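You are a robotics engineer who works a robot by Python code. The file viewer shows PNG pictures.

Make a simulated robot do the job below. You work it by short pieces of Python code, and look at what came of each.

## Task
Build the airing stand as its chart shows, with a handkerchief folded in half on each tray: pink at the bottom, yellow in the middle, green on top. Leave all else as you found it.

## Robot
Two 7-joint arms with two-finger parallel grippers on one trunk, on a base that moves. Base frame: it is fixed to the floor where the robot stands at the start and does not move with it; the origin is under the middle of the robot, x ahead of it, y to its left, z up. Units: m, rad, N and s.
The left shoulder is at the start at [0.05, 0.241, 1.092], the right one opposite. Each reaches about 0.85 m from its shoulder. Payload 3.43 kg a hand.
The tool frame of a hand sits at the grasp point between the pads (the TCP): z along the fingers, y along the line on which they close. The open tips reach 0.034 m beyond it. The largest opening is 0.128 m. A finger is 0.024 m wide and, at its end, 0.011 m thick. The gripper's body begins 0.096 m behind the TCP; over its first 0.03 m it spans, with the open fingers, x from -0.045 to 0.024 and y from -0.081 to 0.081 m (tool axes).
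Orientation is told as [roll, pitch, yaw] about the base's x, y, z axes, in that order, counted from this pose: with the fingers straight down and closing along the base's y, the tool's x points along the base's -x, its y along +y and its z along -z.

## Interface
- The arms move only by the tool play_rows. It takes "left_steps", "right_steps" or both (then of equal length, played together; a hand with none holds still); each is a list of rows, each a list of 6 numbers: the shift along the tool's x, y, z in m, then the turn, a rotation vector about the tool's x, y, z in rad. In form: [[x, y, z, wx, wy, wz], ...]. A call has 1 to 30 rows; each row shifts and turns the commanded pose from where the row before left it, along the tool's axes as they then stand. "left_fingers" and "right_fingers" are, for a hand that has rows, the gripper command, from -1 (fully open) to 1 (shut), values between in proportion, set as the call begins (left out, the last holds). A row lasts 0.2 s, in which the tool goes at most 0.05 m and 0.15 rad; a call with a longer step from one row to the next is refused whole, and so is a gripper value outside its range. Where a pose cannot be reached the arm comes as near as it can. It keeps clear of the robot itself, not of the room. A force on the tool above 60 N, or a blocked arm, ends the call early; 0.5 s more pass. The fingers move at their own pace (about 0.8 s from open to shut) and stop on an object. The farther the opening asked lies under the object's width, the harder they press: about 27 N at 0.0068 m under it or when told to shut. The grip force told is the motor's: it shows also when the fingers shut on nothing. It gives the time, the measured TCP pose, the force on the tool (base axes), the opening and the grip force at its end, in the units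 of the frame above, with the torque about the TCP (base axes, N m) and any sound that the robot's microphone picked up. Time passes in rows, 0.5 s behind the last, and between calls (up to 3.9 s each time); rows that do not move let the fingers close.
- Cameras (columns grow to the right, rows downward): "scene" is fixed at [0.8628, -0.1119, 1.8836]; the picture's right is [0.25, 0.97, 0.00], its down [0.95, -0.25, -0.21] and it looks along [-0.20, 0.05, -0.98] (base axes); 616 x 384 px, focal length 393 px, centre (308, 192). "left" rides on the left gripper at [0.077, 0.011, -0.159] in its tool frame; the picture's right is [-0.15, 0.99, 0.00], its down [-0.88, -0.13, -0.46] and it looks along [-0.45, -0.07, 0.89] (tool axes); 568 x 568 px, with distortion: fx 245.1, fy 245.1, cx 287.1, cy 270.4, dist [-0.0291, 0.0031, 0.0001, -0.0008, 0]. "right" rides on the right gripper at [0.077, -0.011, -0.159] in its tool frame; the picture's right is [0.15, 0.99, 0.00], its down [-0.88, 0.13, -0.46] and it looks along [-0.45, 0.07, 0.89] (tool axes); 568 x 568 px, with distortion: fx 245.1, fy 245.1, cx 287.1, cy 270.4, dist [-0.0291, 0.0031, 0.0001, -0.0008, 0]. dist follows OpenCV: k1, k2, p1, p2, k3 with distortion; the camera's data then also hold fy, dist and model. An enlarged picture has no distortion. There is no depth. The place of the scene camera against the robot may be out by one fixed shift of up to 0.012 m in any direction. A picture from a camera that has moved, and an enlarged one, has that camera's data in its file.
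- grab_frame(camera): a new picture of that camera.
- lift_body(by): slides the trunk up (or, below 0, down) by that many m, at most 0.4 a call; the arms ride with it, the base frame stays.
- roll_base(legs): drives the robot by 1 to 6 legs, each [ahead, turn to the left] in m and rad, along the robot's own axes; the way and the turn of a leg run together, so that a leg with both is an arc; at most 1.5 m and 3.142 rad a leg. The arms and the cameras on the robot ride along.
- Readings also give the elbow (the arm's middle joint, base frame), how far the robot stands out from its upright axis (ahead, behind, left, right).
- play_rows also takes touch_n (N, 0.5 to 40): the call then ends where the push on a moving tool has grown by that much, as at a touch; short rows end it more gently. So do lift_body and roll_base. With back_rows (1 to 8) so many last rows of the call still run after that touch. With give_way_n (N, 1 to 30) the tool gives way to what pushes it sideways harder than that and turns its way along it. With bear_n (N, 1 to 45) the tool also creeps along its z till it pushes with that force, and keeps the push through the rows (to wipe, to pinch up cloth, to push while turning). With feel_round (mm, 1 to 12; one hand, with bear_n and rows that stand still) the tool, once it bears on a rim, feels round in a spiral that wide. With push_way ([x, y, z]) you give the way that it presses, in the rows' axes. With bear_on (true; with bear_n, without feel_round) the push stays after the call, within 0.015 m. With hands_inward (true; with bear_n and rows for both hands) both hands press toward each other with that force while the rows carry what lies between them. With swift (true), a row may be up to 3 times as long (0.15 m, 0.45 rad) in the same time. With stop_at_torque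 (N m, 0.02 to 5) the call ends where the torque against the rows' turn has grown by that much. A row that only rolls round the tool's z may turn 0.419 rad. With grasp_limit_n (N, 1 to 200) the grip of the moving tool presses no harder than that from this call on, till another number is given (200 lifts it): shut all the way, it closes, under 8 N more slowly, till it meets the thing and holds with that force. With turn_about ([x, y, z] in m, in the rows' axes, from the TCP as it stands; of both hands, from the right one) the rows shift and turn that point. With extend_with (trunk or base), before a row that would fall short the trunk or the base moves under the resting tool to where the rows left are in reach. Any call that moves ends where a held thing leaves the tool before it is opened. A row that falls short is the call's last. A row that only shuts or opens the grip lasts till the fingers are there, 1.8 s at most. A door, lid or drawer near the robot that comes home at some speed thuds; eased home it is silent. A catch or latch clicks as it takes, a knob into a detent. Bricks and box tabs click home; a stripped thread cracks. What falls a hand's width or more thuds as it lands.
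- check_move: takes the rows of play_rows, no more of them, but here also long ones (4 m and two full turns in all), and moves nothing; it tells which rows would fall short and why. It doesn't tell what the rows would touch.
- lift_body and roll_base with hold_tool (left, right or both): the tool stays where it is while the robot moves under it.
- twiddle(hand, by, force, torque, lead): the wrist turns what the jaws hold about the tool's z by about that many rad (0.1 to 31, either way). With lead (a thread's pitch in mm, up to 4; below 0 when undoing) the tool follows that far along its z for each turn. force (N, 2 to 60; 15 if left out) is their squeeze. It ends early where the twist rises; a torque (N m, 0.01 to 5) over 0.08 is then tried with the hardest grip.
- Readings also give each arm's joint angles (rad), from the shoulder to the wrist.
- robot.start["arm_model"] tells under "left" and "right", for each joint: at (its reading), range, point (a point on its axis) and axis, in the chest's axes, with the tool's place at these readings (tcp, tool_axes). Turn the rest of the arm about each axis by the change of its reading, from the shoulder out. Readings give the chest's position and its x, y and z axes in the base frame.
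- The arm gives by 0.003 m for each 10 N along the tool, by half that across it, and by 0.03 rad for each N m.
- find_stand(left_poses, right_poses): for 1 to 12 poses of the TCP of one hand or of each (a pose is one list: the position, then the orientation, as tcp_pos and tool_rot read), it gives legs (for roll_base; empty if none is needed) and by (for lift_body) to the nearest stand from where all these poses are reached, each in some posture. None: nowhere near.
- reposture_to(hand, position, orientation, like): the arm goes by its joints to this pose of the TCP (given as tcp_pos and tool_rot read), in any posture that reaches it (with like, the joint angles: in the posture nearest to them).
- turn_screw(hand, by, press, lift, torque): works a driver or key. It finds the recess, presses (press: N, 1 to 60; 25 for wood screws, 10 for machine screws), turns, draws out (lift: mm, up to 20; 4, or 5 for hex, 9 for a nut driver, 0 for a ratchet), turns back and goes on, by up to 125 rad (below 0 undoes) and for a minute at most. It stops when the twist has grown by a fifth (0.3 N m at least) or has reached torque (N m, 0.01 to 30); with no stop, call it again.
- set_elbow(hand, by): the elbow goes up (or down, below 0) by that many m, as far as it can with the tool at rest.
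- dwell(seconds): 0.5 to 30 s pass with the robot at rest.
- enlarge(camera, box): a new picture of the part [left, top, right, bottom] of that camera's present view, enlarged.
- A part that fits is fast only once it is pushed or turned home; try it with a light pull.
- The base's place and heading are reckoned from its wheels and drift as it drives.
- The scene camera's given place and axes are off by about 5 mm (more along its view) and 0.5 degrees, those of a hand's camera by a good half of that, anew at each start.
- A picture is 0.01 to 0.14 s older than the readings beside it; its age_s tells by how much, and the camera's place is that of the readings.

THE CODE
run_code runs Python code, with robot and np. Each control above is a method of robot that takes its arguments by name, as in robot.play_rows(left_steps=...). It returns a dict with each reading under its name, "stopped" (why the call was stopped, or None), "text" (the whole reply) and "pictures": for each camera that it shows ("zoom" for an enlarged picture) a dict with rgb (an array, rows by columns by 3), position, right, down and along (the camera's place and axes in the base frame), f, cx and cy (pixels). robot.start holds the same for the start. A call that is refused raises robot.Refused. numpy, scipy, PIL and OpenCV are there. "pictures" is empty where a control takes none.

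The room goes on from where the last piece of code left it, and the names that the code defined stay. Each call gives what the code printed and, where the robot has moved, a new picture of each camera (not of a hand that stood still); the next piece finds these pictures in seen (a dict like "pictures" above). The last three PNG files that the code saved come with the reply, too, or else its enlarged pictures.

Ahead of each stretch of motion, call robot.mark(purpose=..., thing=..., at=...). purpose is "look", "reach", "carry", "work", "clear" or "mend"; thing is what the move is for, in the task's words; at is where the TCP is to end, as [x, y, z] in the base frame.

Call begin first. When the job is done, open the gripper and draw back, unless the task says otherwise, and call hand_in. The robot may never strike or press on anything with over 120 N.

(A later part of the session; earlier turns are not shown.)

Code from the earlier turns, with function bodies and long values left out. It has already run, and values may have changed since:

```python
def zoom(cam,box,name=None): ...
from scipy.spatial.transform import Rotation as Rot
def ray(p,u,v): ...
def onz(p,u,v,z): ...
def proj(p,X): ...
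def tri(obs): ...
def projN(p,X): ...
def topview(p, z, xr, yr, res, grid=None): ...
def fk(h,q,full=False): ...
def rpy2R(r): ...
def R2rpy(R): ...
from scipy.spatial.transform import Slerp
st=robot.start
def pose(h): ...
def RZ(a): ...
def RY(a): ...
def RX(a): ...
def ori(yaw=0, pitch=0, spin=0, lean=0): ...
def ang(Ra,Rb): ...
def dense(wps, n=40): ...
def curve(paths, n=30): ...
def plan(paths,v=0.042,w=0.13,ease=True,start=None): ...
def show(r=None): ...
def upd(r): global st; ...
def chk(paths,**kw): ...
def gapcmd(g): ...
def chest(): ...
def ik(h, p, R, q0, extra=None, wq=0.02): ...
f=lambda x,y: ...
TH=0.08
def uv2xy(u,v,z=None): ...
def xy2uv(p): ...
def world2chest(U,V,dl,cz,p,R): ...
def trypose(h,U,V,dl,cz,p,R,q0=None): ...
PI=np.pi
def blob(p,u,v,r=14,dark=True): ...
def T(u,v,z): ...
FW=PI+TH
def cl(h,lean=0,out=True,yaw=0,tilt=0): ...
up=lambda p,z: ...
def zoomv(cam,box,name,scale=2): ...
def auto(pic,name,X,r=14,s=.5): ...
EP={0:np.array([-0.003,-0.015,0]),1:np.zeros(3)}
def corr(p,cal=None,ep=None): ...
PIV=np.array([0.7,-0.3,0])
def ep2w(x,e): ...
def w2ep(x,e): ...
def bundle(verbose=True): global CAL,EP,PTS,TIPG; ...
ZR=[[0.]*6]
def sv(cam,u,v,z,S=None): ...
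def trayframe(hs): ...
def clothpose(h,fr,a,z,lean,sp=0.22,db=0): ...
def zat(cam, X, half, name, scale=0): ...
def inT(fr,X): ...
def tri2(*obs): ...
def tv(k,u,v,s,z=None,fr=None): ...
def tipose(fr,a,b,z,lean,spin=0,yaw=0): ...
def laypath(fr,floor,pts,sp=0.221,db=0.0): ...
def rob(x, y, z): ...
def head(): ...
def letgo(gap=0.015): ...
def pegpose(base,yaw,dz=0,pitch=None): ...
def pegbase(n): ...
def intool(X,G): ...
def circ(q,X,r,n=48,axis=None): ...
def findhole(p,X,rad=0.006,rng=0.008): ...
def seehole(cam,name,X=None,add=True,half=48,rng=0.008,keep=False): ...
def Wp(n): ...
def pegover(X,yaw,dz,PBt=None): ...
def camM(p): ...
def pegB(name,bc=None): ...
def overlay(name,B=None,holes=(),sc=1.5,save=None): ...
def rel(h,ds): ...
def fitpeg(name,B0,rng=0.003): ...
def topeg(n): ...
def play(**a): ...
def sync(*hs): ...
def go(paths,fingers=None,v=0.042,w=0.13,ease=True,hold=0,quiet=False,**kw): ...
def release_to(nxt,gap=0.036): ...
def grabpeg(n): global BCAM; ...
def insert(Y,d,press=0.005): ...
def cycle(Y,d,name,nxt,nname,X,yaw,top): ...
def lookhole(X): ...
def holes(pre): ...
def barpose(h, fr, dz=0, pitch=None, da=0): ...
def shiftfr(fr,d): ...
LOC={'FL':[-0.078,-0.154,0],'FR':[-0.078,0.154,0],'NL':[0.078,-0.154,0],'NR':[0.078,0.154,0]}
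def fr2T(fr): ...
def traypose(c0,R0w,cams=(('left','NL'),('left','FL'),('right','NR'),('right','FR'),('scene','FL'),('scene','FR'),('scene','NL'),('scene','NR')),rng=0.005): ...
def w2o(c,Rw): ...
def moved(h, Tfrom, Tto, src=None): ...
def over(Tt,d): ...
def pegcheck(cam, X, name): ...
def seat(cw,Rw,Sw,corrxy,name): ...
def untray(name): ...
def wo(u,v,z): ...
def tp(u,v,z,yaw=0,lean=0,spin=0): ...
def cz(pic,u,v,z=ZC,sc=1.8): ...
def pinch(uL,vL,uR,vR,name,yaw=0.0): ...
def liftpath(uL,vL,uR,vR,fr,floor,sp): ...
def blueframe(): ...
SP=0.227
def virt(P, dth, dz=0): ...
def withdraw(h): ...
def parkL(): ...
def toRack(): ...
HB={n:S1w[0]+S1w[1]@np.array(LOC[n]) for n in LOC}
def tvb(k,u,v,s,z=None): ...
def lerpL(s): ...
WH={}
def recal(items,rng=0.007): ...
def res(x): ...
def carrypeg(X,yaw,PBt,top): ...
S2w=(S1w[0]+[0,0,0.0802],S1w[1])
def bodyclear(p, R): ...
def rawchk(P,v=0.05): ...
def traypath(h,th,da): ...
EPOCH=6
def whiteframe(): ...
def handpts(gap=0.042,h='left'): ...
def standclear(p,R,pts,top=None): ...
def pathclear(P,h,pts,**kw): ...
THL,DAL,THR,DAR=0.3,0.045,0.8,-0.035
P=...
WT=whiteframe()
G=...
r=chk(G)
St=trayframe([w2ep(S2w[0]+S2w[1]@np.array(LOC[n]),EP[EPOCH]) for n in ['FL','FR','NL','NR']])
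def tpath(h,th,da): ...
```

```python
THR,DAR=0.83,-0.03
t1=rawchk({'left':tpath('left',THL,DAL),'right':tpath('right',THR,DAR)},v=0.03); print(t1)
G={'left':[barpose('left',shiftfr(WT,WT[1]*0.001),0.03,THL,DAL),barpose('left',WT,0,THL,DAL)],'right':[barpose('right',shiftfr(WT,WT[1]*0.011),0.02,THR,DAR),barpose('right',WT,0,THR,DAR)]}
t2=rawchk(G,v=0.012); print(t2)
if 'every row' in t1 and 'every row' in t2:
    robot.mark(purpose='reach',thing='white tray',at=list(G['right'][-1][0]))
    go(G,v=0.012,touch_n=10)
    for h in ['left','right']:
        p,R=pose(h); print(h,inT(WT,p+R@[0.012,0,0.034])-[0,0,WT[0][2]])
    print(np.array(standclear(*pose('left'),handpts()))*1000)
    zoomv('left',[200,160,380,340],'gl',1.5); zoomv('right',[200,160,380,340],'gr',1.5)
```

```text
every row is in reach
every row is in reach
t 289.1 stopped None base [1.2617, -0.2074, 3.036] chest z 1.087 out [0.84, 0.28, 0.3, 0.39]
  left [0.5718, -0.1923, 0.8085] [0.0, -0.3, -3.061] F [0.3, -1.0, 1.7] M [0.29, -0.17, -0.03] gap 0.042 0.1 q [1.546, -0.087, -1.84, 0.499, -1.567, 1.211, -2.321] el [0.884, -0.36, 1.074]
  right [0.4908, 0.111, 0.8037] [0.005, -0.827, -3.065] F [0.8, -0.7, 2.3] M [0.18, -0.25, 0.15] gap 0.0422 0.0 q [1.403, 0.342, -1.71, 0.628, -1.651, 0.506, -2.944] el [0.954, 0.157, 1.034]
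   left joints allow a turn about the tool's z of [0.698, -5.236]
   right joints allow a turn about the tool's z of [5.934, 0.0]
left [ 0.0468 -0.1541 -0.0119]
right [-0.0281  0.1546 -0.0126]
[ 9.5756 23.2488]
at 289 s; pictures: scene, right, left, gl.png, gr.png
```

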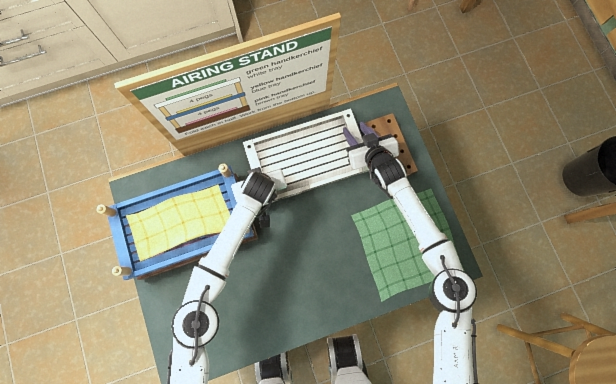

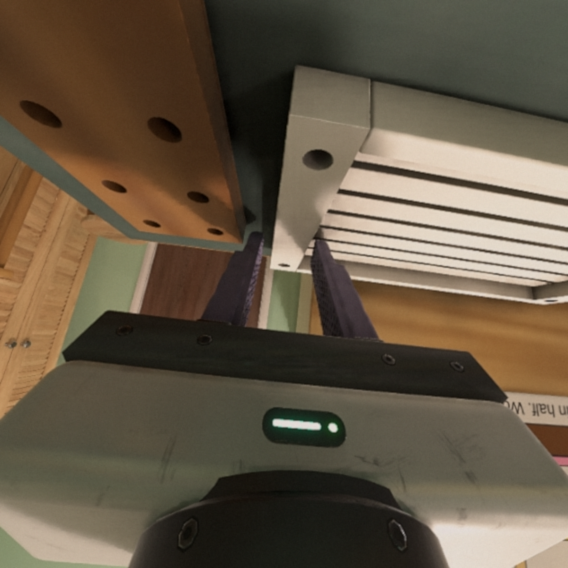

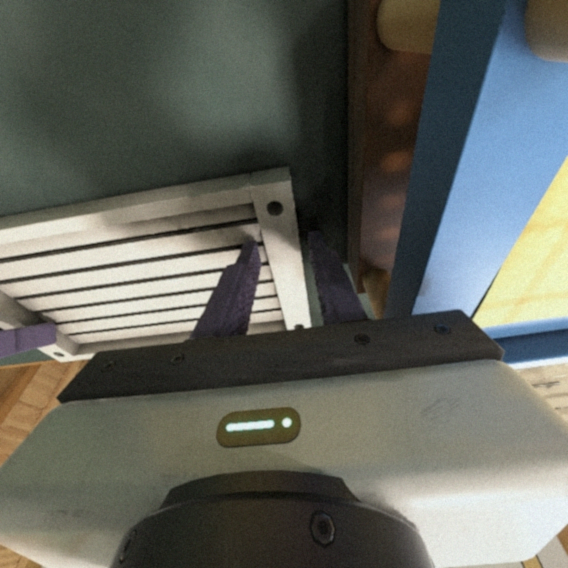

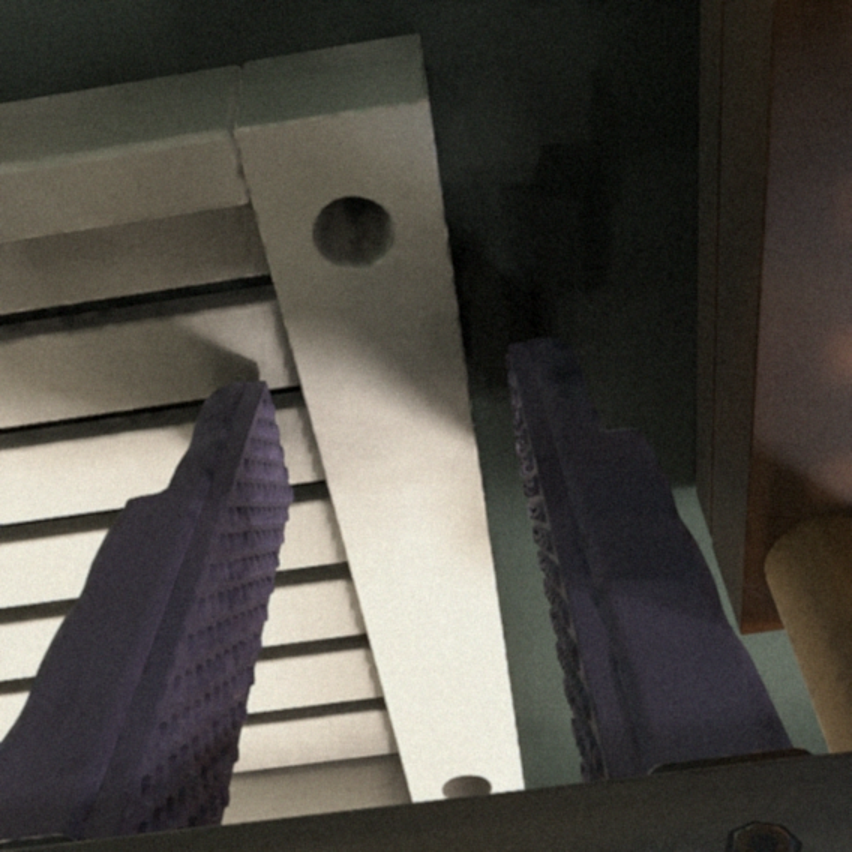

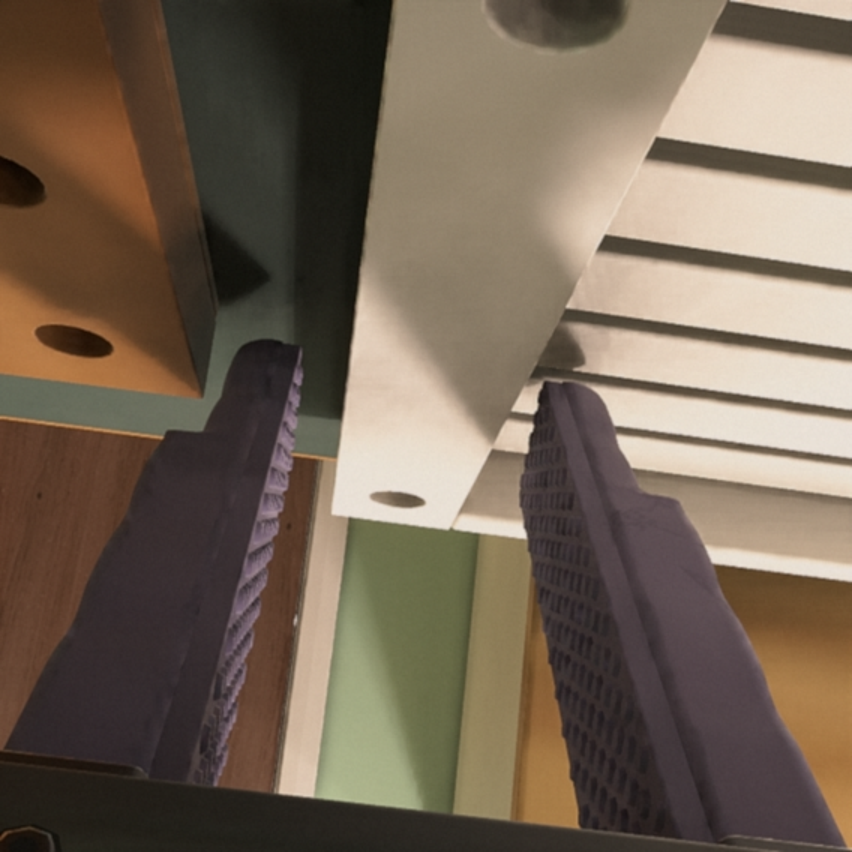

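```python
robot.mark(purpose='reach',thing='white tray',at=list(pose('right')[0]))
play(left_steps=rel('left',[[0,0,-0.0015]])+ZR,right_steps=rel('right',[[0,0,-0.0008]])+ZR,left_fingers=1,right_fingers=1); show()
Ww=fr2T(trayframe([WH[n] for n in ['FL','FR','NL','NR']]))
cw,Rw=traypose(Ww[0],Ww[1],cams=(('left','NL'),('left','FR'),('right','NR'),('right','FR'),('right','FL'),('scene','FL'),('scene','FR')))
```

```text
t 290.1 stopped None base [1.2617, -0.2074, 3.036] chest z 1.087 out [0.84, 0.28, 0.3, 0.39]
  left [0.5718, -0.192, 0.8071] [-0.002, -0.3, -3.061] F [0.7, -0.3, 2.7] M [0.28, -0.43, -0.23] gap 0.0276 27.2 q [1.543, -0.089, -1.84, 0.496, -1.567, 1.208, -2.323] el [0.884, -0.359, 1.073]
  right [0.4908, 0.1103, 0.8037] [0.005, -0.827, -3.065] F [0.8, -1.6, 2.9] M [0.08, -0.43, 0.42] gap 0.0276 27.0 q [1.403, 0.342, -1.71, 0.628, -1.651, 0.506, -2.944] el [0.954, 0.157, 1.034]
   left joints allow a turn about the tool's z of [0.698, -5.236]
   right joints allow a turn about the tool's z of [5.934, 0.0]
  left NL [-0.   0.4] 0.55 6.05 True
  left FR [-0.2  0.9] 0.41 6.0 True
  right NR [-1.4 -0.4] 0.57 6.15 True
  right FR [-3.1 -0.6] 0.4 5.89 True
  right FL [-4.2 -7.3] 0.4 5.94 True
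  scene FL [0.1 0.1] 0.59 5.81 True
  scene FR [0.  0.2] 0.54 5.89 True
  pose delta mm [0.5 0.1 1.3] rot [-0.002  -0.0037  0.0007] rms 0.63
at 290 s; pictures: scene, right, left, 658_zoom.png, 660_zoom.png, 662_zoom.png
```

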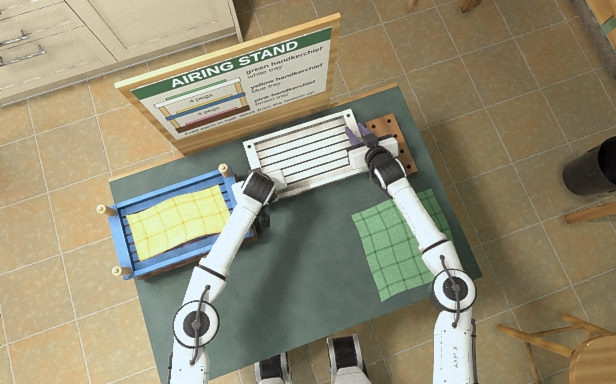

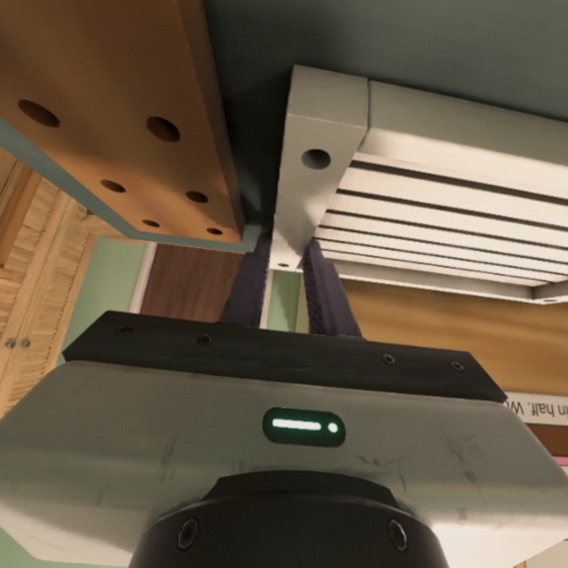

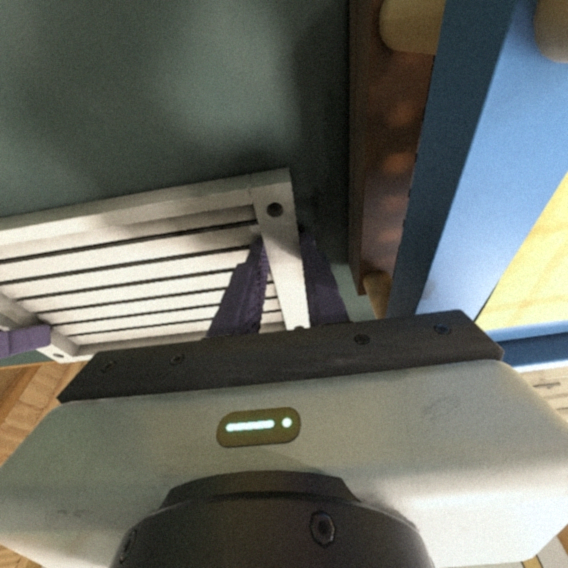

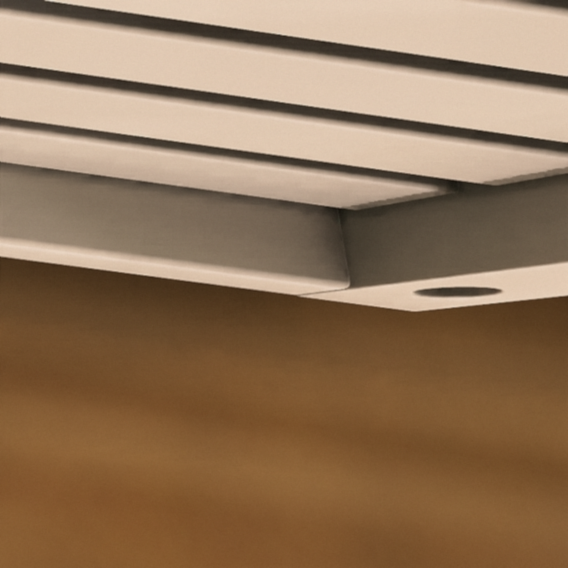

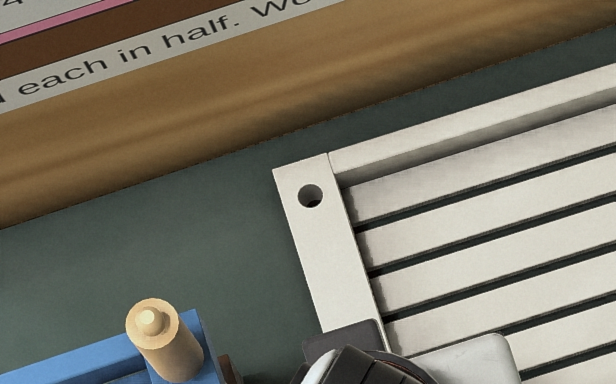

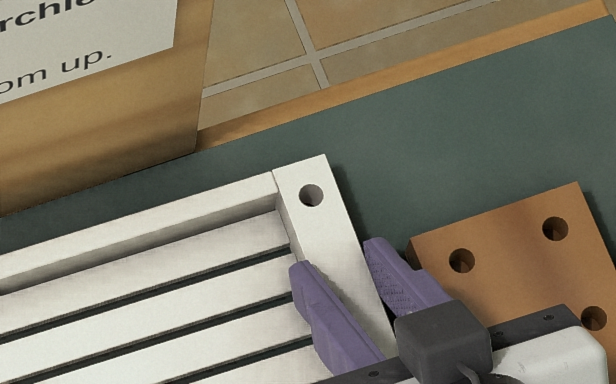

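```python
T0=w2o(Ww[0]+[0.0003,0,0.001],Ww[1]); S2=w2o(*S2w); A=WT[1]
Rm=Slerp([0,1],Rot.from_matrix([T0[1],S2[1]]))
TS=[over(T0,[0,0,0.025]),over(T0,A*0.005+[0,0,0.09]),(T0[0]+A*0.065+[0,0,0.215],Rm(0.2).as_matrix()),(S2[0]+S2[1][:,1]*0.1+S2[1][:,0]*0.003+[0,0,0.042],Rm(0.8).as_matrix()),over(S2,[0,0,0.024])]
P={h:[moved(h,T0,t) for t in TS] for h in ['left','right']}
t1=rawchk(P,v=0.026); print(t1)
if 'every row' in t1:
    robot.mark(purpose='carry',thing='white tray',at=list(P['right'][-1][0]))
    go(P,v=0.026)
    cw,Rw=traypose(S2w[0]+[0,0,0.024],S2w[1],cams=(('left','NL'),('left','FR'),('right','NR'),('right','FR'),('right','FL'),('scene','FL'),('scene','FR'),('scene','NL'),('scene','NR')))
    BL_=pegcheck('left',HB['NL'],'pl'); BR_=pegcheck('right',HB['NR'],'pr')
```

```text
every row is in reach
t 295.6 stopped None base [1.2617, -0.2074, 3.036] chest z 1.0874 out [0.68, 0.28, 0.58, 0.3]
  left [0.6963, -0.5608, 1.0091] [-0.002, -0.295, -3.042] F [0.9, 2.0, -1.1] M [0.05, 0.27, -0.14] gap 0.0276 27.2 q [2.101, 1.121, -1.813, 1.574, -1.52, 1.571, -2.498] el [1.021, -0.694, 1.16]
  right [0.6089, -0.2603, 1.0055] [-0.005, -0.824, -3.04] F [0.6, -1.7, 0.6] M [0.18, -0.42, -0.03] gap 0.0276 26.5 q [1.874, -0.136, -1.756, 1.089, -1.95, 1.11, -1.962] el [0.941, 0.011, 1.175]
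   left joints allow a turn about the tool's z of [0.524, -5.411]
   right joints allow a turn about the tool's z of [5.411, -1.047]
  left NL [-0.9  0.5] 0.56 6.05 True
  left FR [ 1.8 -1.7] 0.4 5.85 True
  right NR [-1.3  0.2] 0.61 6.11 True
  right FR [2.2 0.9] 0.41 5.72 True
  right FL [0.2 2.3] 0.35 5.73 True
  scene FL [-0.7  0.8] 0.6 5.89 True
  scene FR [-0.6  0.7] 0.56 5.91 True
  scene NL [-0.7  0.1] 0.32 5.74 True
  scene NR [-5.5  3.5] 0.18 5.99 False
  pose delta mm [-0.7  0.5 -0.1] rot [-0.0008 -0.0087 -0.0004] rms 0.51
left peg off mm [0.1 0.8 0. ]
right peg off mm [ 2.3 -0.   0. ]
at 296 s; pictures: scene, right, left, pl.png, pr.png
```

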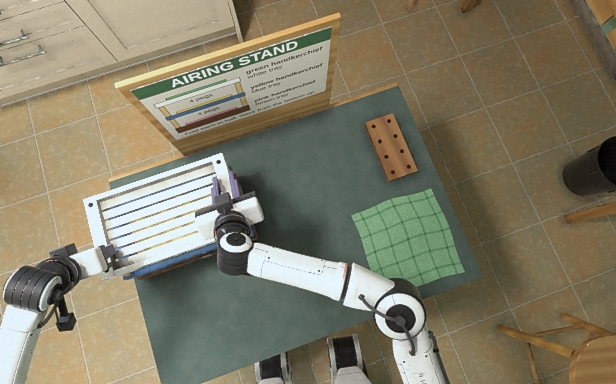

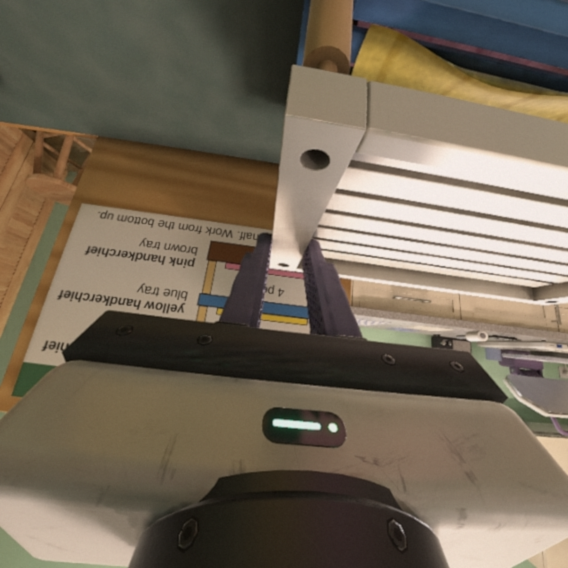

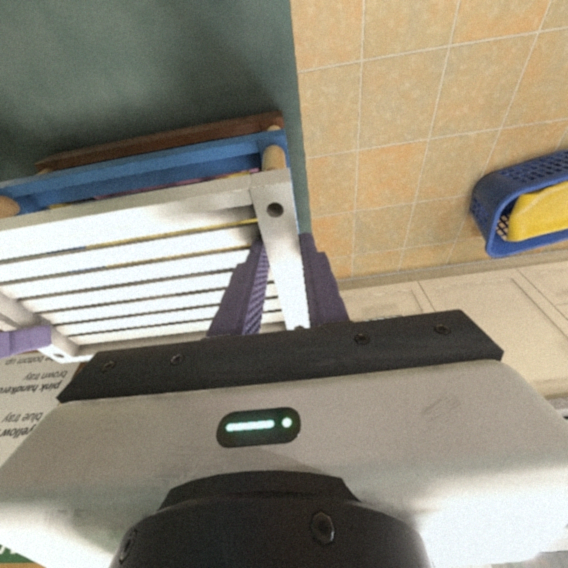

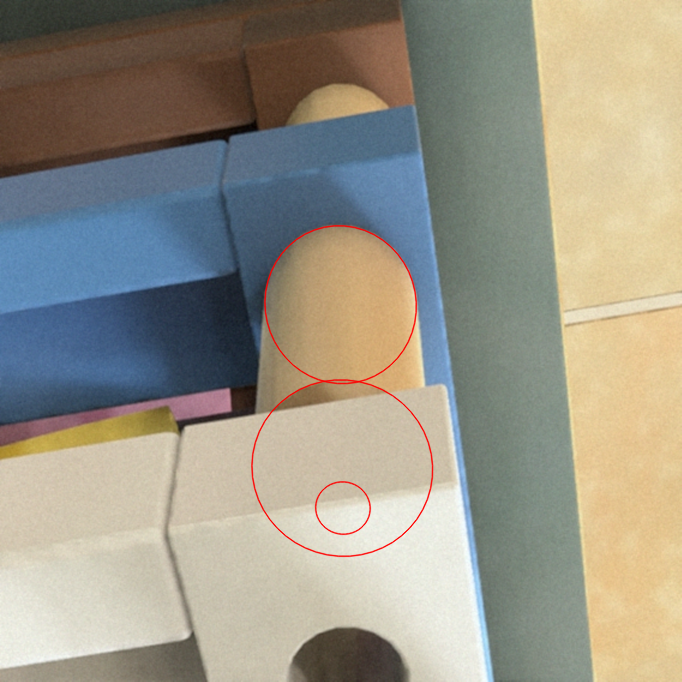

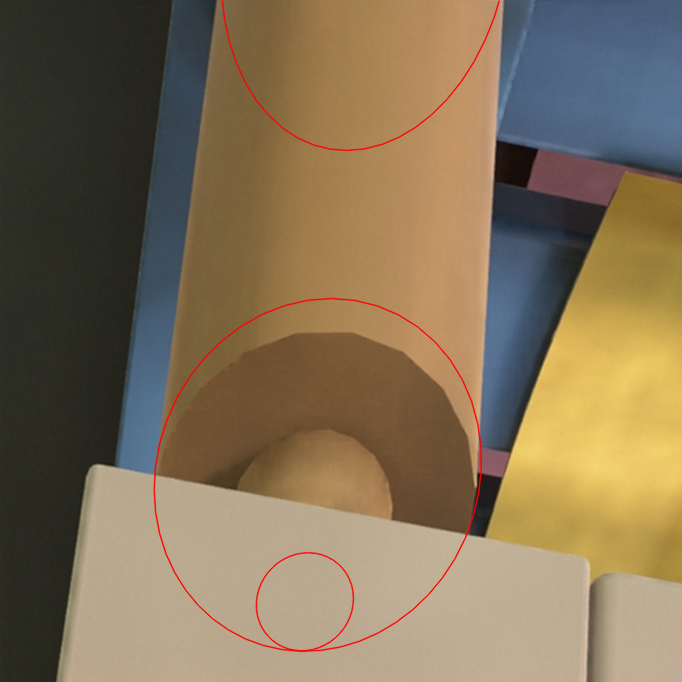

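```python
Tn=w2o(cw,Rw); St_=w2o(S2w[0]+[0.0001,0.0004,0],S2w[1])
robot.mark(purpose='work',thing='white tray onto its four pegs',at=list(moved('right',Tn,St_)[0]))
P={h:[moved(h,Tn,over(St_,[0,0,0.0125])),moved(h,Tn,over(St_,[0,0,0.006])),moved(h,Tn,over(St_,[0,0,-0.004]))] for h in ['left','right']}
go(P,v=0.004,ease=False,touch_n=10)
c3,R3=traypose(S2w[0],S2w[1],cams=(('left','NL'),('left','FR'),('right','NR'),('right','FR'),('right','FL'),('scene','FL'),('scene','FR')))
for n in LOC: print(n,(((c3+R3@LOC[n])-(S2w[0]+S2w[1]@LOC[n]))*1000).round(1))
zoomv('right',[250,0,410,160],'pr',1.5); zoomv('left',[215,110,335,230],'pl',1.5)
```

```text
t 298.0 stopped stopped in row 8 (left hand): the force on the tool changed by as much as was asked; the commanded pose now lies on the row's line, as far along as the tool got base [1.2617, -0.2074, 3.036] chest z 1.0874 out [0.68, 0.28, 0.58, 0.3]
  left [0.6975, -0.5607, 0.9851] [0.0, -0.302, -3.042] F [-0.4, -0.8, 1.5] M [0.22, -0.02, -0.09] gap 0.0276 27.1 q [2.058, 1.148, -1.82, 1.623, -1.552, 1.52, -2.475] el [1.024, -0.698, 1.151]
  right [0.6105, -0.26, 0.9815] [-0.003, -0.838, -3.042] F [-0.1, -2.5, 2.4] M [0.43, -0.31, 0.03] gap 0.0276 27.4 q [1.843, -0.126, -1.792, 1.134, -2.005, 1.082, -1.894] el [0.938, 0.015, 1.165]
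   left joints allow a turn about the tool's z of [0.524, -5.411]
   right joints allow a turn about the tool's z of [5.236, -1.047]
   stopped in row 8 (left hand) the force on the tool changed by as much as was asked; the commanded pose now lies on the row's line, as far along as the tool got
  left NL [0.3 0.5] 0.58 6.02 True
  left FR [ 1.9 -0.2] 0.38 5.77 True
  right NR [0.5 0.5] 0.61 6.08 True
  right FR [1.4 0.8] 0.41 5.8 True
  right FL [-1.6 -2. ] 0.34 5.85 True
  scene FL [0.2 0.5] 0.56 5.93 True
  scene FR [0.6 0.8] 0.56 5.92 True
  pose delta mm [0.5 0.6 0.2] rot [-0.0023 -0.0022 -0.0015] rms 0.51
FL [0.2 0.7 0.4]
FR [ 0.7  0.8 -0.3]
NL [0.3 0.5 0.7]
NR [ 0.7  0.5 -0. ]
at 298 s; pictures: scene, right, left, pr.png, pl.png
```

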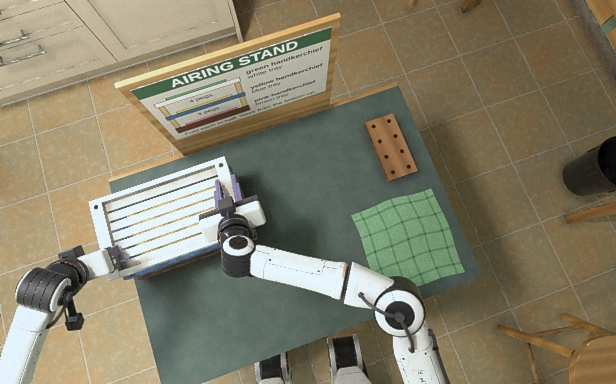

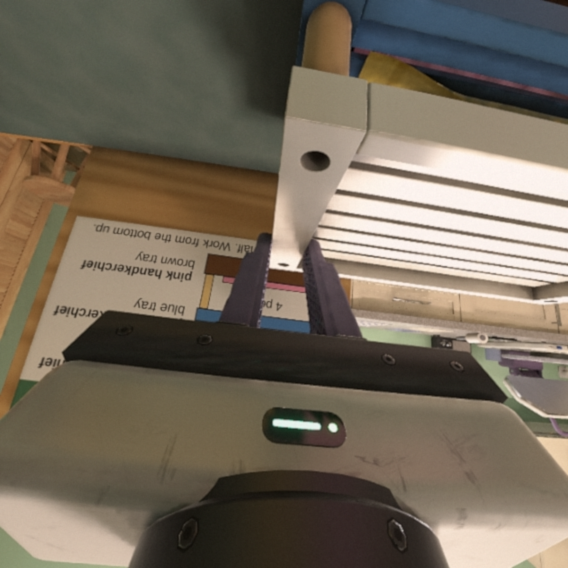

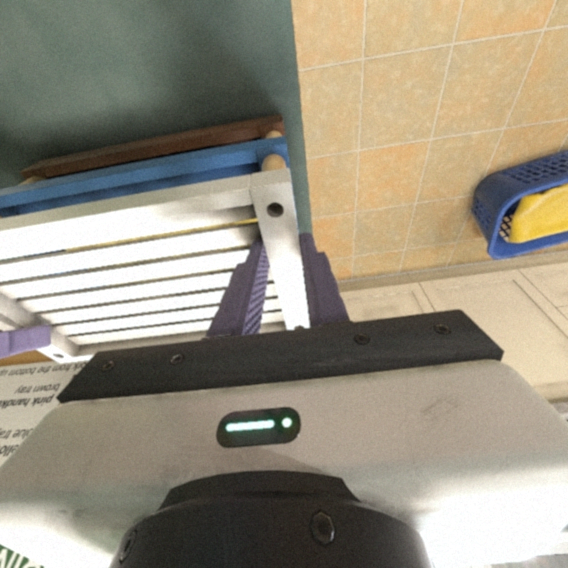

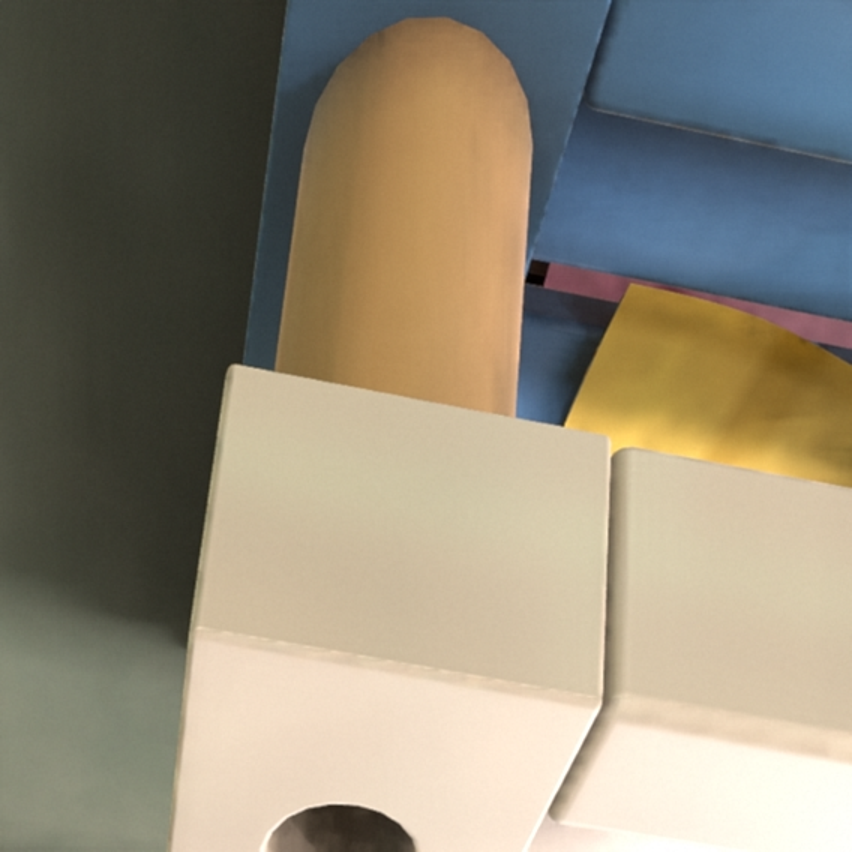

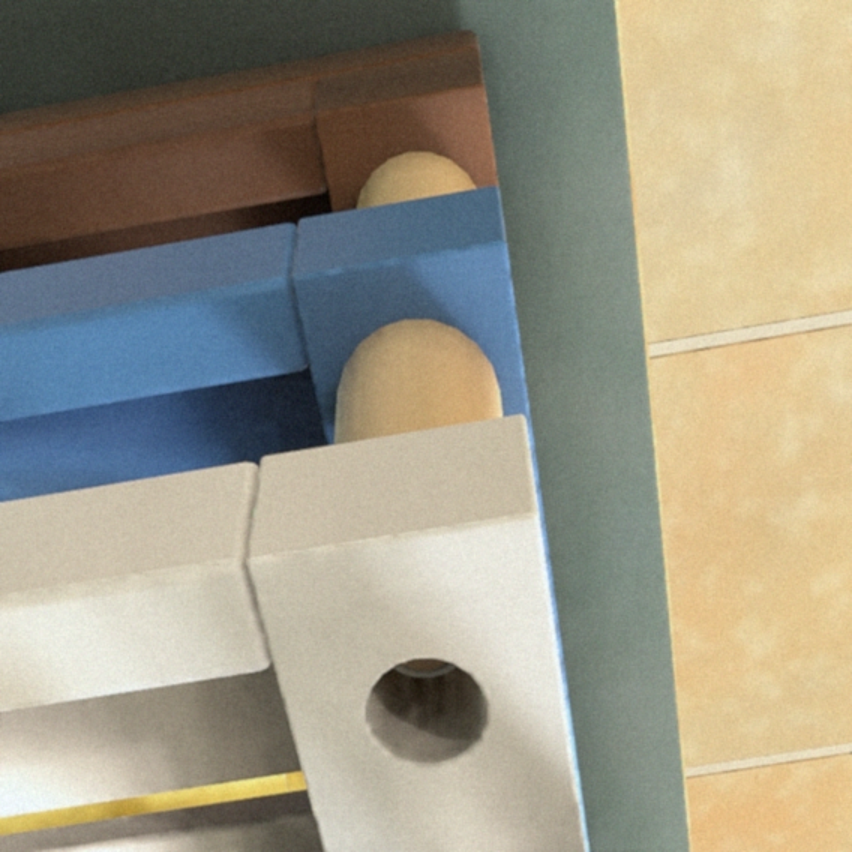

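```python
S2w=(c3*0.5+S2w[0]*0.5,S2w[1])
zoomv('scene',[330,180,490,310],'gs',2)
```

```text
at 298 s; pictures: gs.png
```

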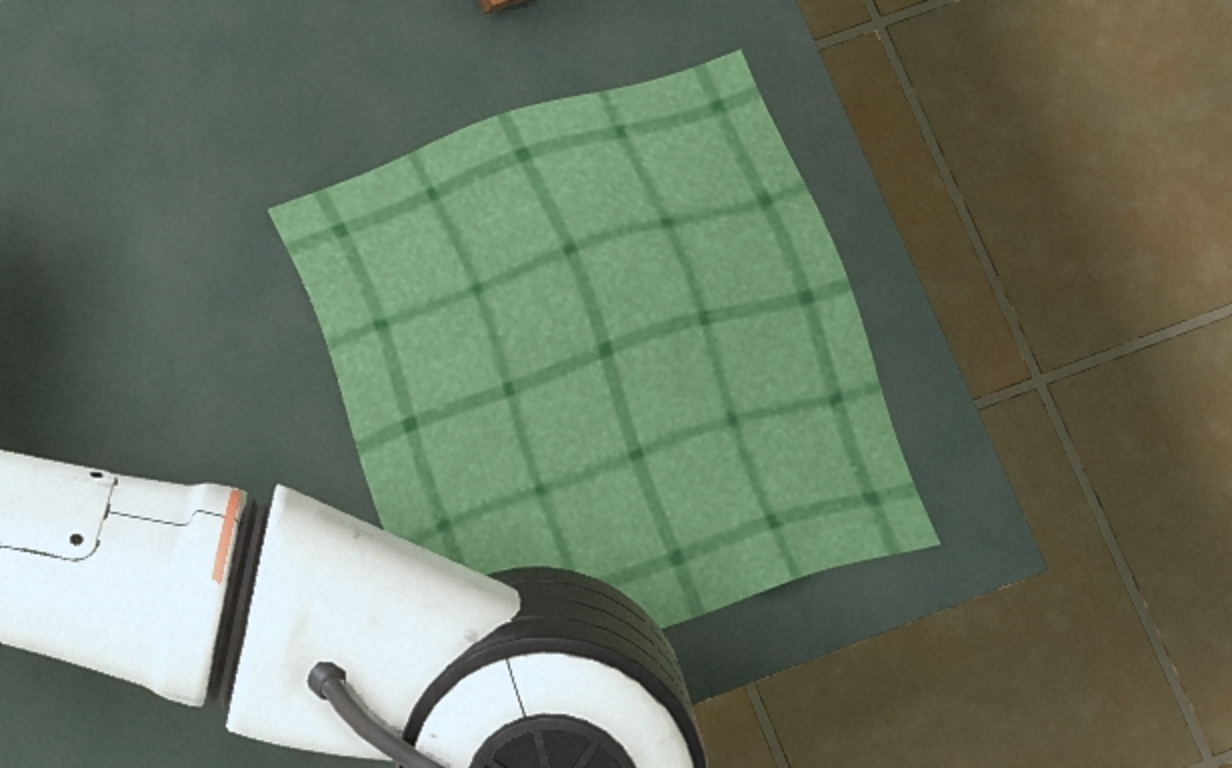

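```python
for nm,uv in [('FL',(269,209)),('FR',(741,50)),('NR',(939,545)),('midL',(359,447)),('midR',(847,285)),('c20',(410,423)),('c24',(806,297)),('c22',(605,349))]: print(nm,cz('gs',*uv,sc=2).round(4))
import linecache
ks=[k for k in linecache.cache if 'lib/python' not in k]
print(len(ks),ks[-3:])
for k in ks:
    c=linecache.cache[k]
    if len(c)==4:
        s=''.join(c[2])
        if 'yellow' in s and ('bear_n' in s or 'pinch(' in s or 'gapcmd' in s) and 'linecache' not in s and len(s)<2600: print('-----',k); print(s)
```

```text
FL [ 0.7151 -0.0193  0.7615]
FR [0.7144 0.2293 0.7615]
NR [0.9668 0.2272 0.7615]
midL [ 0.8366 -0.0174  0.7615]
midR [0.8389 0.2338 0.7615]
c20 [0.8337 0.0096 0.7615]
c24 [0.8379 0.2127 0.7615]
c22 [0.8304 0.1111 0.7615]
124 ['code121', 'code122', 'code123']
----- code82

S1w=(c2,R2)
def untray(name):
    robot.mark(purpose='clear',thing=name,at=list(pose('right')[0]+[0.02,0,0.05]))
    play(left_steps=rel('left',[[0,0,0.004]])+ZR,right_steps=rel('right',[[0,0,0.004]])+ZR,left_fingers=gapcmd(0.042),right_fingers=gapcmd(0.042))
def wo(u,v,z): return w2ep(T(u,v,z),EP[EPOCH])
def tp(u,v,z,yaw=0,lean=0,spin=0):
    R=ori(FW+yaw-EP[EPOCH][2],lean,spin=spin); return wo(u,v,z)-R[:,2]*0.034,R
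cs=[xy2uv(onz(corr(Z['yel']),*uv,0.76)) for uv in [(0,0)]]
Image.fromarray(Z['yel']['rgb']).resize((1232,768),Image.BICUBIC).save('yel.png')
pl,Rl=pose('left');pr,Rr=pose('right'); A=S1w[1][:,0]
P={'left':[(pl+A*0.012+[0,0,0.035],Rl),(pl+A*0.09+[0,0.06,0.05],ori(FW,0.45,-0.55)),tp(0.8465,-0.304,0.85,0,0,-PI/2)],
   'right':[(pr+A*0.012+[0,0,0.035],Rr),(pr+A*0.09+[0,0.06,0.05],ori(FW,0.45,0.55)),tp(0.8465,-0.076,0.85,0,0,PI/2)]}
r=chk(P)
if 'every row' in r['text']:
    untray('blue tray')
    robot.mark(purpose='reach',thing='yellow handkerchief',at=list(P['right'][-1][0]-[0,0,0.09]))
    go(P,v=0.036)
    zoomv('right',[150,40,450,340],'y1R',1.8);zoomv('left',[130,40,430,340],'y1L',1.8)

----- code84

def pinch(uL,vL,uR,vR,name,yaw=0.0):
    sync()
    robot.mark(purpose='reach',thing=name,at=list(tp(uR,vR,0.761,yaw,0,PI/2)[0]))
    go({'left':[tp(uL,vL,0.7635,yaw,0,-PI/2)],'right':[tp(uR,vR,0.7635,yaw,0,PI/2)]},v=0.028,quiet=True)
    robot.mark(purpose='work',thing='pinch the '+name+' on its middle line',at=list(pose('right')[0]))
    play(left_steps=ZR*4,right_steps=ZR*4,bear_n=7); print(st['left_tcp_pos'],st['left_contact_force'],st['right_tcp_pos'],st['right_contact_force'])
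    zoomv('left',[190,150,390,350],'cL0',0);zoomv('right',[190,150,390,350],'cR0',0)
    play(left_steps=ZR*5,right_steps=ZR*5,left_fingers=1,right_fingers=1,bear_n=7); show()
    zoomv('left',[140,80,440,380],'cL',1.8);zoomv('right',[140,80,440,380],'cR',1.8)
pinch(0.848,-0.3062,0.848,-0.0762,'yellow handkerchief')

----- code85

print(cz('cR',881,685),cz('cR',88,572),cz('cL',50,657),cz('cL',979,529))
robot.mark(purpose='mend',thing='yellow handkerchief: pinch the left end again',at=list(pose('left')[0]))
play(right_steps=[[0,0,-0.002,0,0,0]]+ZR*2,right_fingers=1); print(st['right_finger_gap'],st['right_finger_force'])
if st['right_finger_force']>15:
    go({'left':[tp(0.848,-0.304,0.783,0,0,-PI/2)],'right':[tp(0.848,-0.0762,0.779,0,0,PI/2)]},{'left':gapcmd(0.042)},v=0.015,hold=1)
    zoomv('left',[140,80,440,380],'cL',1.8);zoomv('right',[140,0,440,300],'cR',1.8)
at 298 s; pictures: none, as the robot has not moved
```

```python
def wrap(a): return (a+PI)%(2*PI)-PI
def dfor(dl): return wrap(FW+np.radians(dl)-head())
FLW=S2w[0][2]-0.015
def topframe(): return trayframe([w2ep(S2w[0]+S2w[1]@np.array(LOC[n]),EP[EPOCH]) for n in ['FL','FR','NL','NR']])
TF=topframe()
GP={'left':(0.841,-0.0064,-1),'right':(0.843,0.2228,1)}
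for dl in [-20,-25,-30,-35]:
    P={h:[tp(u,v,0.98,0,0.2,s*PI/2*0.8),tp(u,v,0.85,0,0,s*PI/2),tp(u,v,0.758,0,0,s*PI/2),tp(u,v,0.90,0,0.12,s*PI/2),tp(u-0.046,v-0.02,1.025,0,0.4,s*PI/2)] for h,(u,v,s) in GP.items()}
    print(dl,rawchk(virt(P,dfor(dl)),v=0.04))
for dl,dz in [(7.5,0.08),(7.5,0.10),(4,0.08),(10,0.06)]:
    P={h:[clothpose(h,TF,0.05,FLW+0.16,0.56,SP),clothpose(h,TF,-0.085,FLW+0.152,0.66,SP),clothpose(h,TF,-0.127,FLW+0.128,0.68,SP)] for h in ['left','right']}
    L=laypath(TF,FLW,[(-0.122,0.09,0.68),(-0.09,0.068,0.68),(-0.04,0.052,0.67),(0.01,0.034,0.66),(0.044,0.014,0.66)],sp=SP)
    print(dl,dz,rawchk(virt({h:P[h]+L[h] for h in P},dfor(dl),dz),v=0.04))
```

```text
-20 left hand would fall short: row 15, 16 (row 15: the arm would meet the robot's body; short by 0.009 m and 0.052 rad
-25 every row is in reach
-30 every row is in reach
-35 every row is in reach
7.5 0.08 every row is in reach
7.5 0.1 every row is in reach
4 0.08 every row is in reach
10 0.06 every row is in reach
at 298 s; pictures: scene
```

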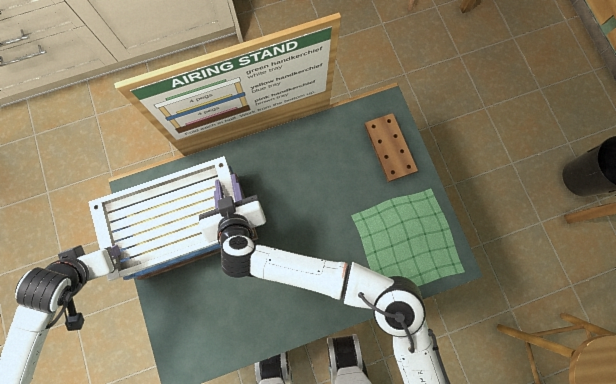

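```python
dth=dfor(-30); A=TF[1]
pl,Rl=pose('left');pr,Rr=pose('right')
H=virt({h:[tp(u,v,0.88,0,0,s*PI/2)] for h,(u,v,s) in GP.items()},dth)
P={'left':[(pl+A*0.010+[0,0,0.038],Rl),(wo(0.765,-0.45,1.055),ori(FW+0.1,0.25,-0.55)),(up(H['left'][0][0]+RZ(TH)@np.array([0.015,-0.05,0]),0.975),ori(FW+0.28,0.08,-1.35)),H['left'][0]],
   'right':[(pr+A*0.018+[0,0,0.038],Rr),(wo(0.65,-0.17,1.04),ori(FW+0.1,0.55,0.55)),(up(H['right'][0][0]+RZ(TH)@np.array([0.0,-0.05,0]),0.975),ori(FW+0.28,0.15,1.35)),H['right'][0]]}
def topclear(P,h,gap=0.042,**kw):
    pts=handpts(gap,h); rows=plan(P,**kw)[h]; p,R=pose(h); o=[]
    for r in rows:
        p=p+R@np.array(r[:3]); R=R@Rot.from_rotvec(np.array(r[3:])).as_matrix()
        e=EP[EPOCH]; W=(p+pts@R.T-PIV)@RZ(e[2]).T+PIV+[e[0],e[1],0]; L=(W-S2w[0])@S2w[1]
        o.append(np.linalg.norm(np.maximum(np.abs(L-[0,0,-0.1])-[0.096,0.169,0.1],0),axis=1).min())
    print(h,(np.array(o)*1000).round())
topclear(P,'left',v=0.036);topclear(P,'right',v=0.036)
t1=rawchk(P,v=0.036); print(t1)
```

```text
left [  1.  27.  37.  45.  55.  63.  69.  72.  71.  68.  62.  56.  50.  52.
  67.  82.  97. 100.  96.]
right [  2.  27.  34.  39.  46.  59.  78. 100. 122. 143. 164. 185. 206. 227.
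 249. 269. 270. 270. 272.]
every row is in reach
at 298 s; pictures: scene
```

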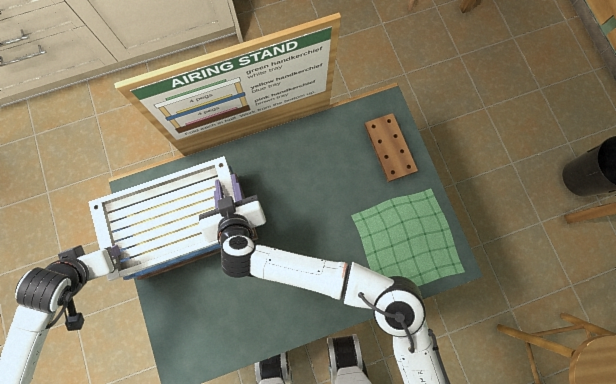

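```python
untray('white tray'); print(st['left_finger_gap'],st['right_finger_gap'],st['left_contact_force'],st['right_contact_force'])
if st['left_finger_gap']>0.038 and st['right_finger_gap']>0.038:
    sync()
    robot.mark(purpose='reach',thing='green handkerchief',at=list(tp(*GP['right'][:2],0.761,0,0,PI/2)[0]))
    go(P,v=0.036)
    if not st['stopped']:
        upd(robot.roll_base(legs=[[0,dth]])); show(); sync()
        EP[7]=EP[6].copy(); EPOCH=7
        zoomv('right',[130,20,470,360],'y1R',1.8);zoomv('left',[110,20,450,360],'y1L',1.8)
        zoomv('scene',[75,140,265,290],'ys',2)
```

```text
0.0415 0.0415 [-0.8, -1.1, -0.6] [0.8, -1.3, 2.5]
  end off by right [-1.6  0.8 -0.4] mm
t 303.0 stopped None base [1.2617, -0.2074, 3.036] chest z 1.0885 out [0.68, 0.28, 0.3, 0.42]
  left [0.7726, -0.0951, 0.9147] [0.003, -0.002, -1.152] F [-0.6, -1.9, 1.3] M [0.35, -0.21, -0.01] gap 0.0415 0.1 q [1.885, -0.066, -1.861, 1.101, -1.145, 1.452, 0.054] el [0.896, -0.368, 1.178]
  right [0.6799, 0.1159, 0.9136] [-0.002, -0.002, 1.993] F [-1.9, -1.6, 1.0] M [0.34, -0.29, 0.16] gap 0.0415 0.0 q [1.723, 0.468, -1.672, 0.906, -1.445, 1.63, -1.669] el [0.97, 0.192, 1.13]
   left joints allow a turn about the tool's z of [2.967, -3.142]
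   right joints allow a turn about the tool's z of [4.712, -1.222]
t 304.5 stopped None base [1.2602, -0.2019, 2.687] chest z 1.0885 out [0.68, 0.28, 0.3, 0.42]
  left [0.8358, 0.06, 0.9143] [0.002, 0.0, -1.49] F [-0.1, -0.5, 2.0] M [-0.01, -0.11, -0.12] gap 0.0415 0.1 q [1.885, -0.065, -1.861, 1.103, -1.147, 1.45, 0.052] el [0.862, -0.238, 1.178]
  right [0.819, 0.2899, 0.9143] [0.0, 0.0, 1.656] F [-1.7, 0.2, 1.1] M [0.04, -0.38, 0.1] gap 0.0415 0.0 q [1.723, 0.468, -1.67, 0.908, -1.445, 1.63, -1.67] el [1.118, 0.266, 1.13]
at 305 s; pictures: scene, right, left, y1R.png, y1L.png, ys.png
```

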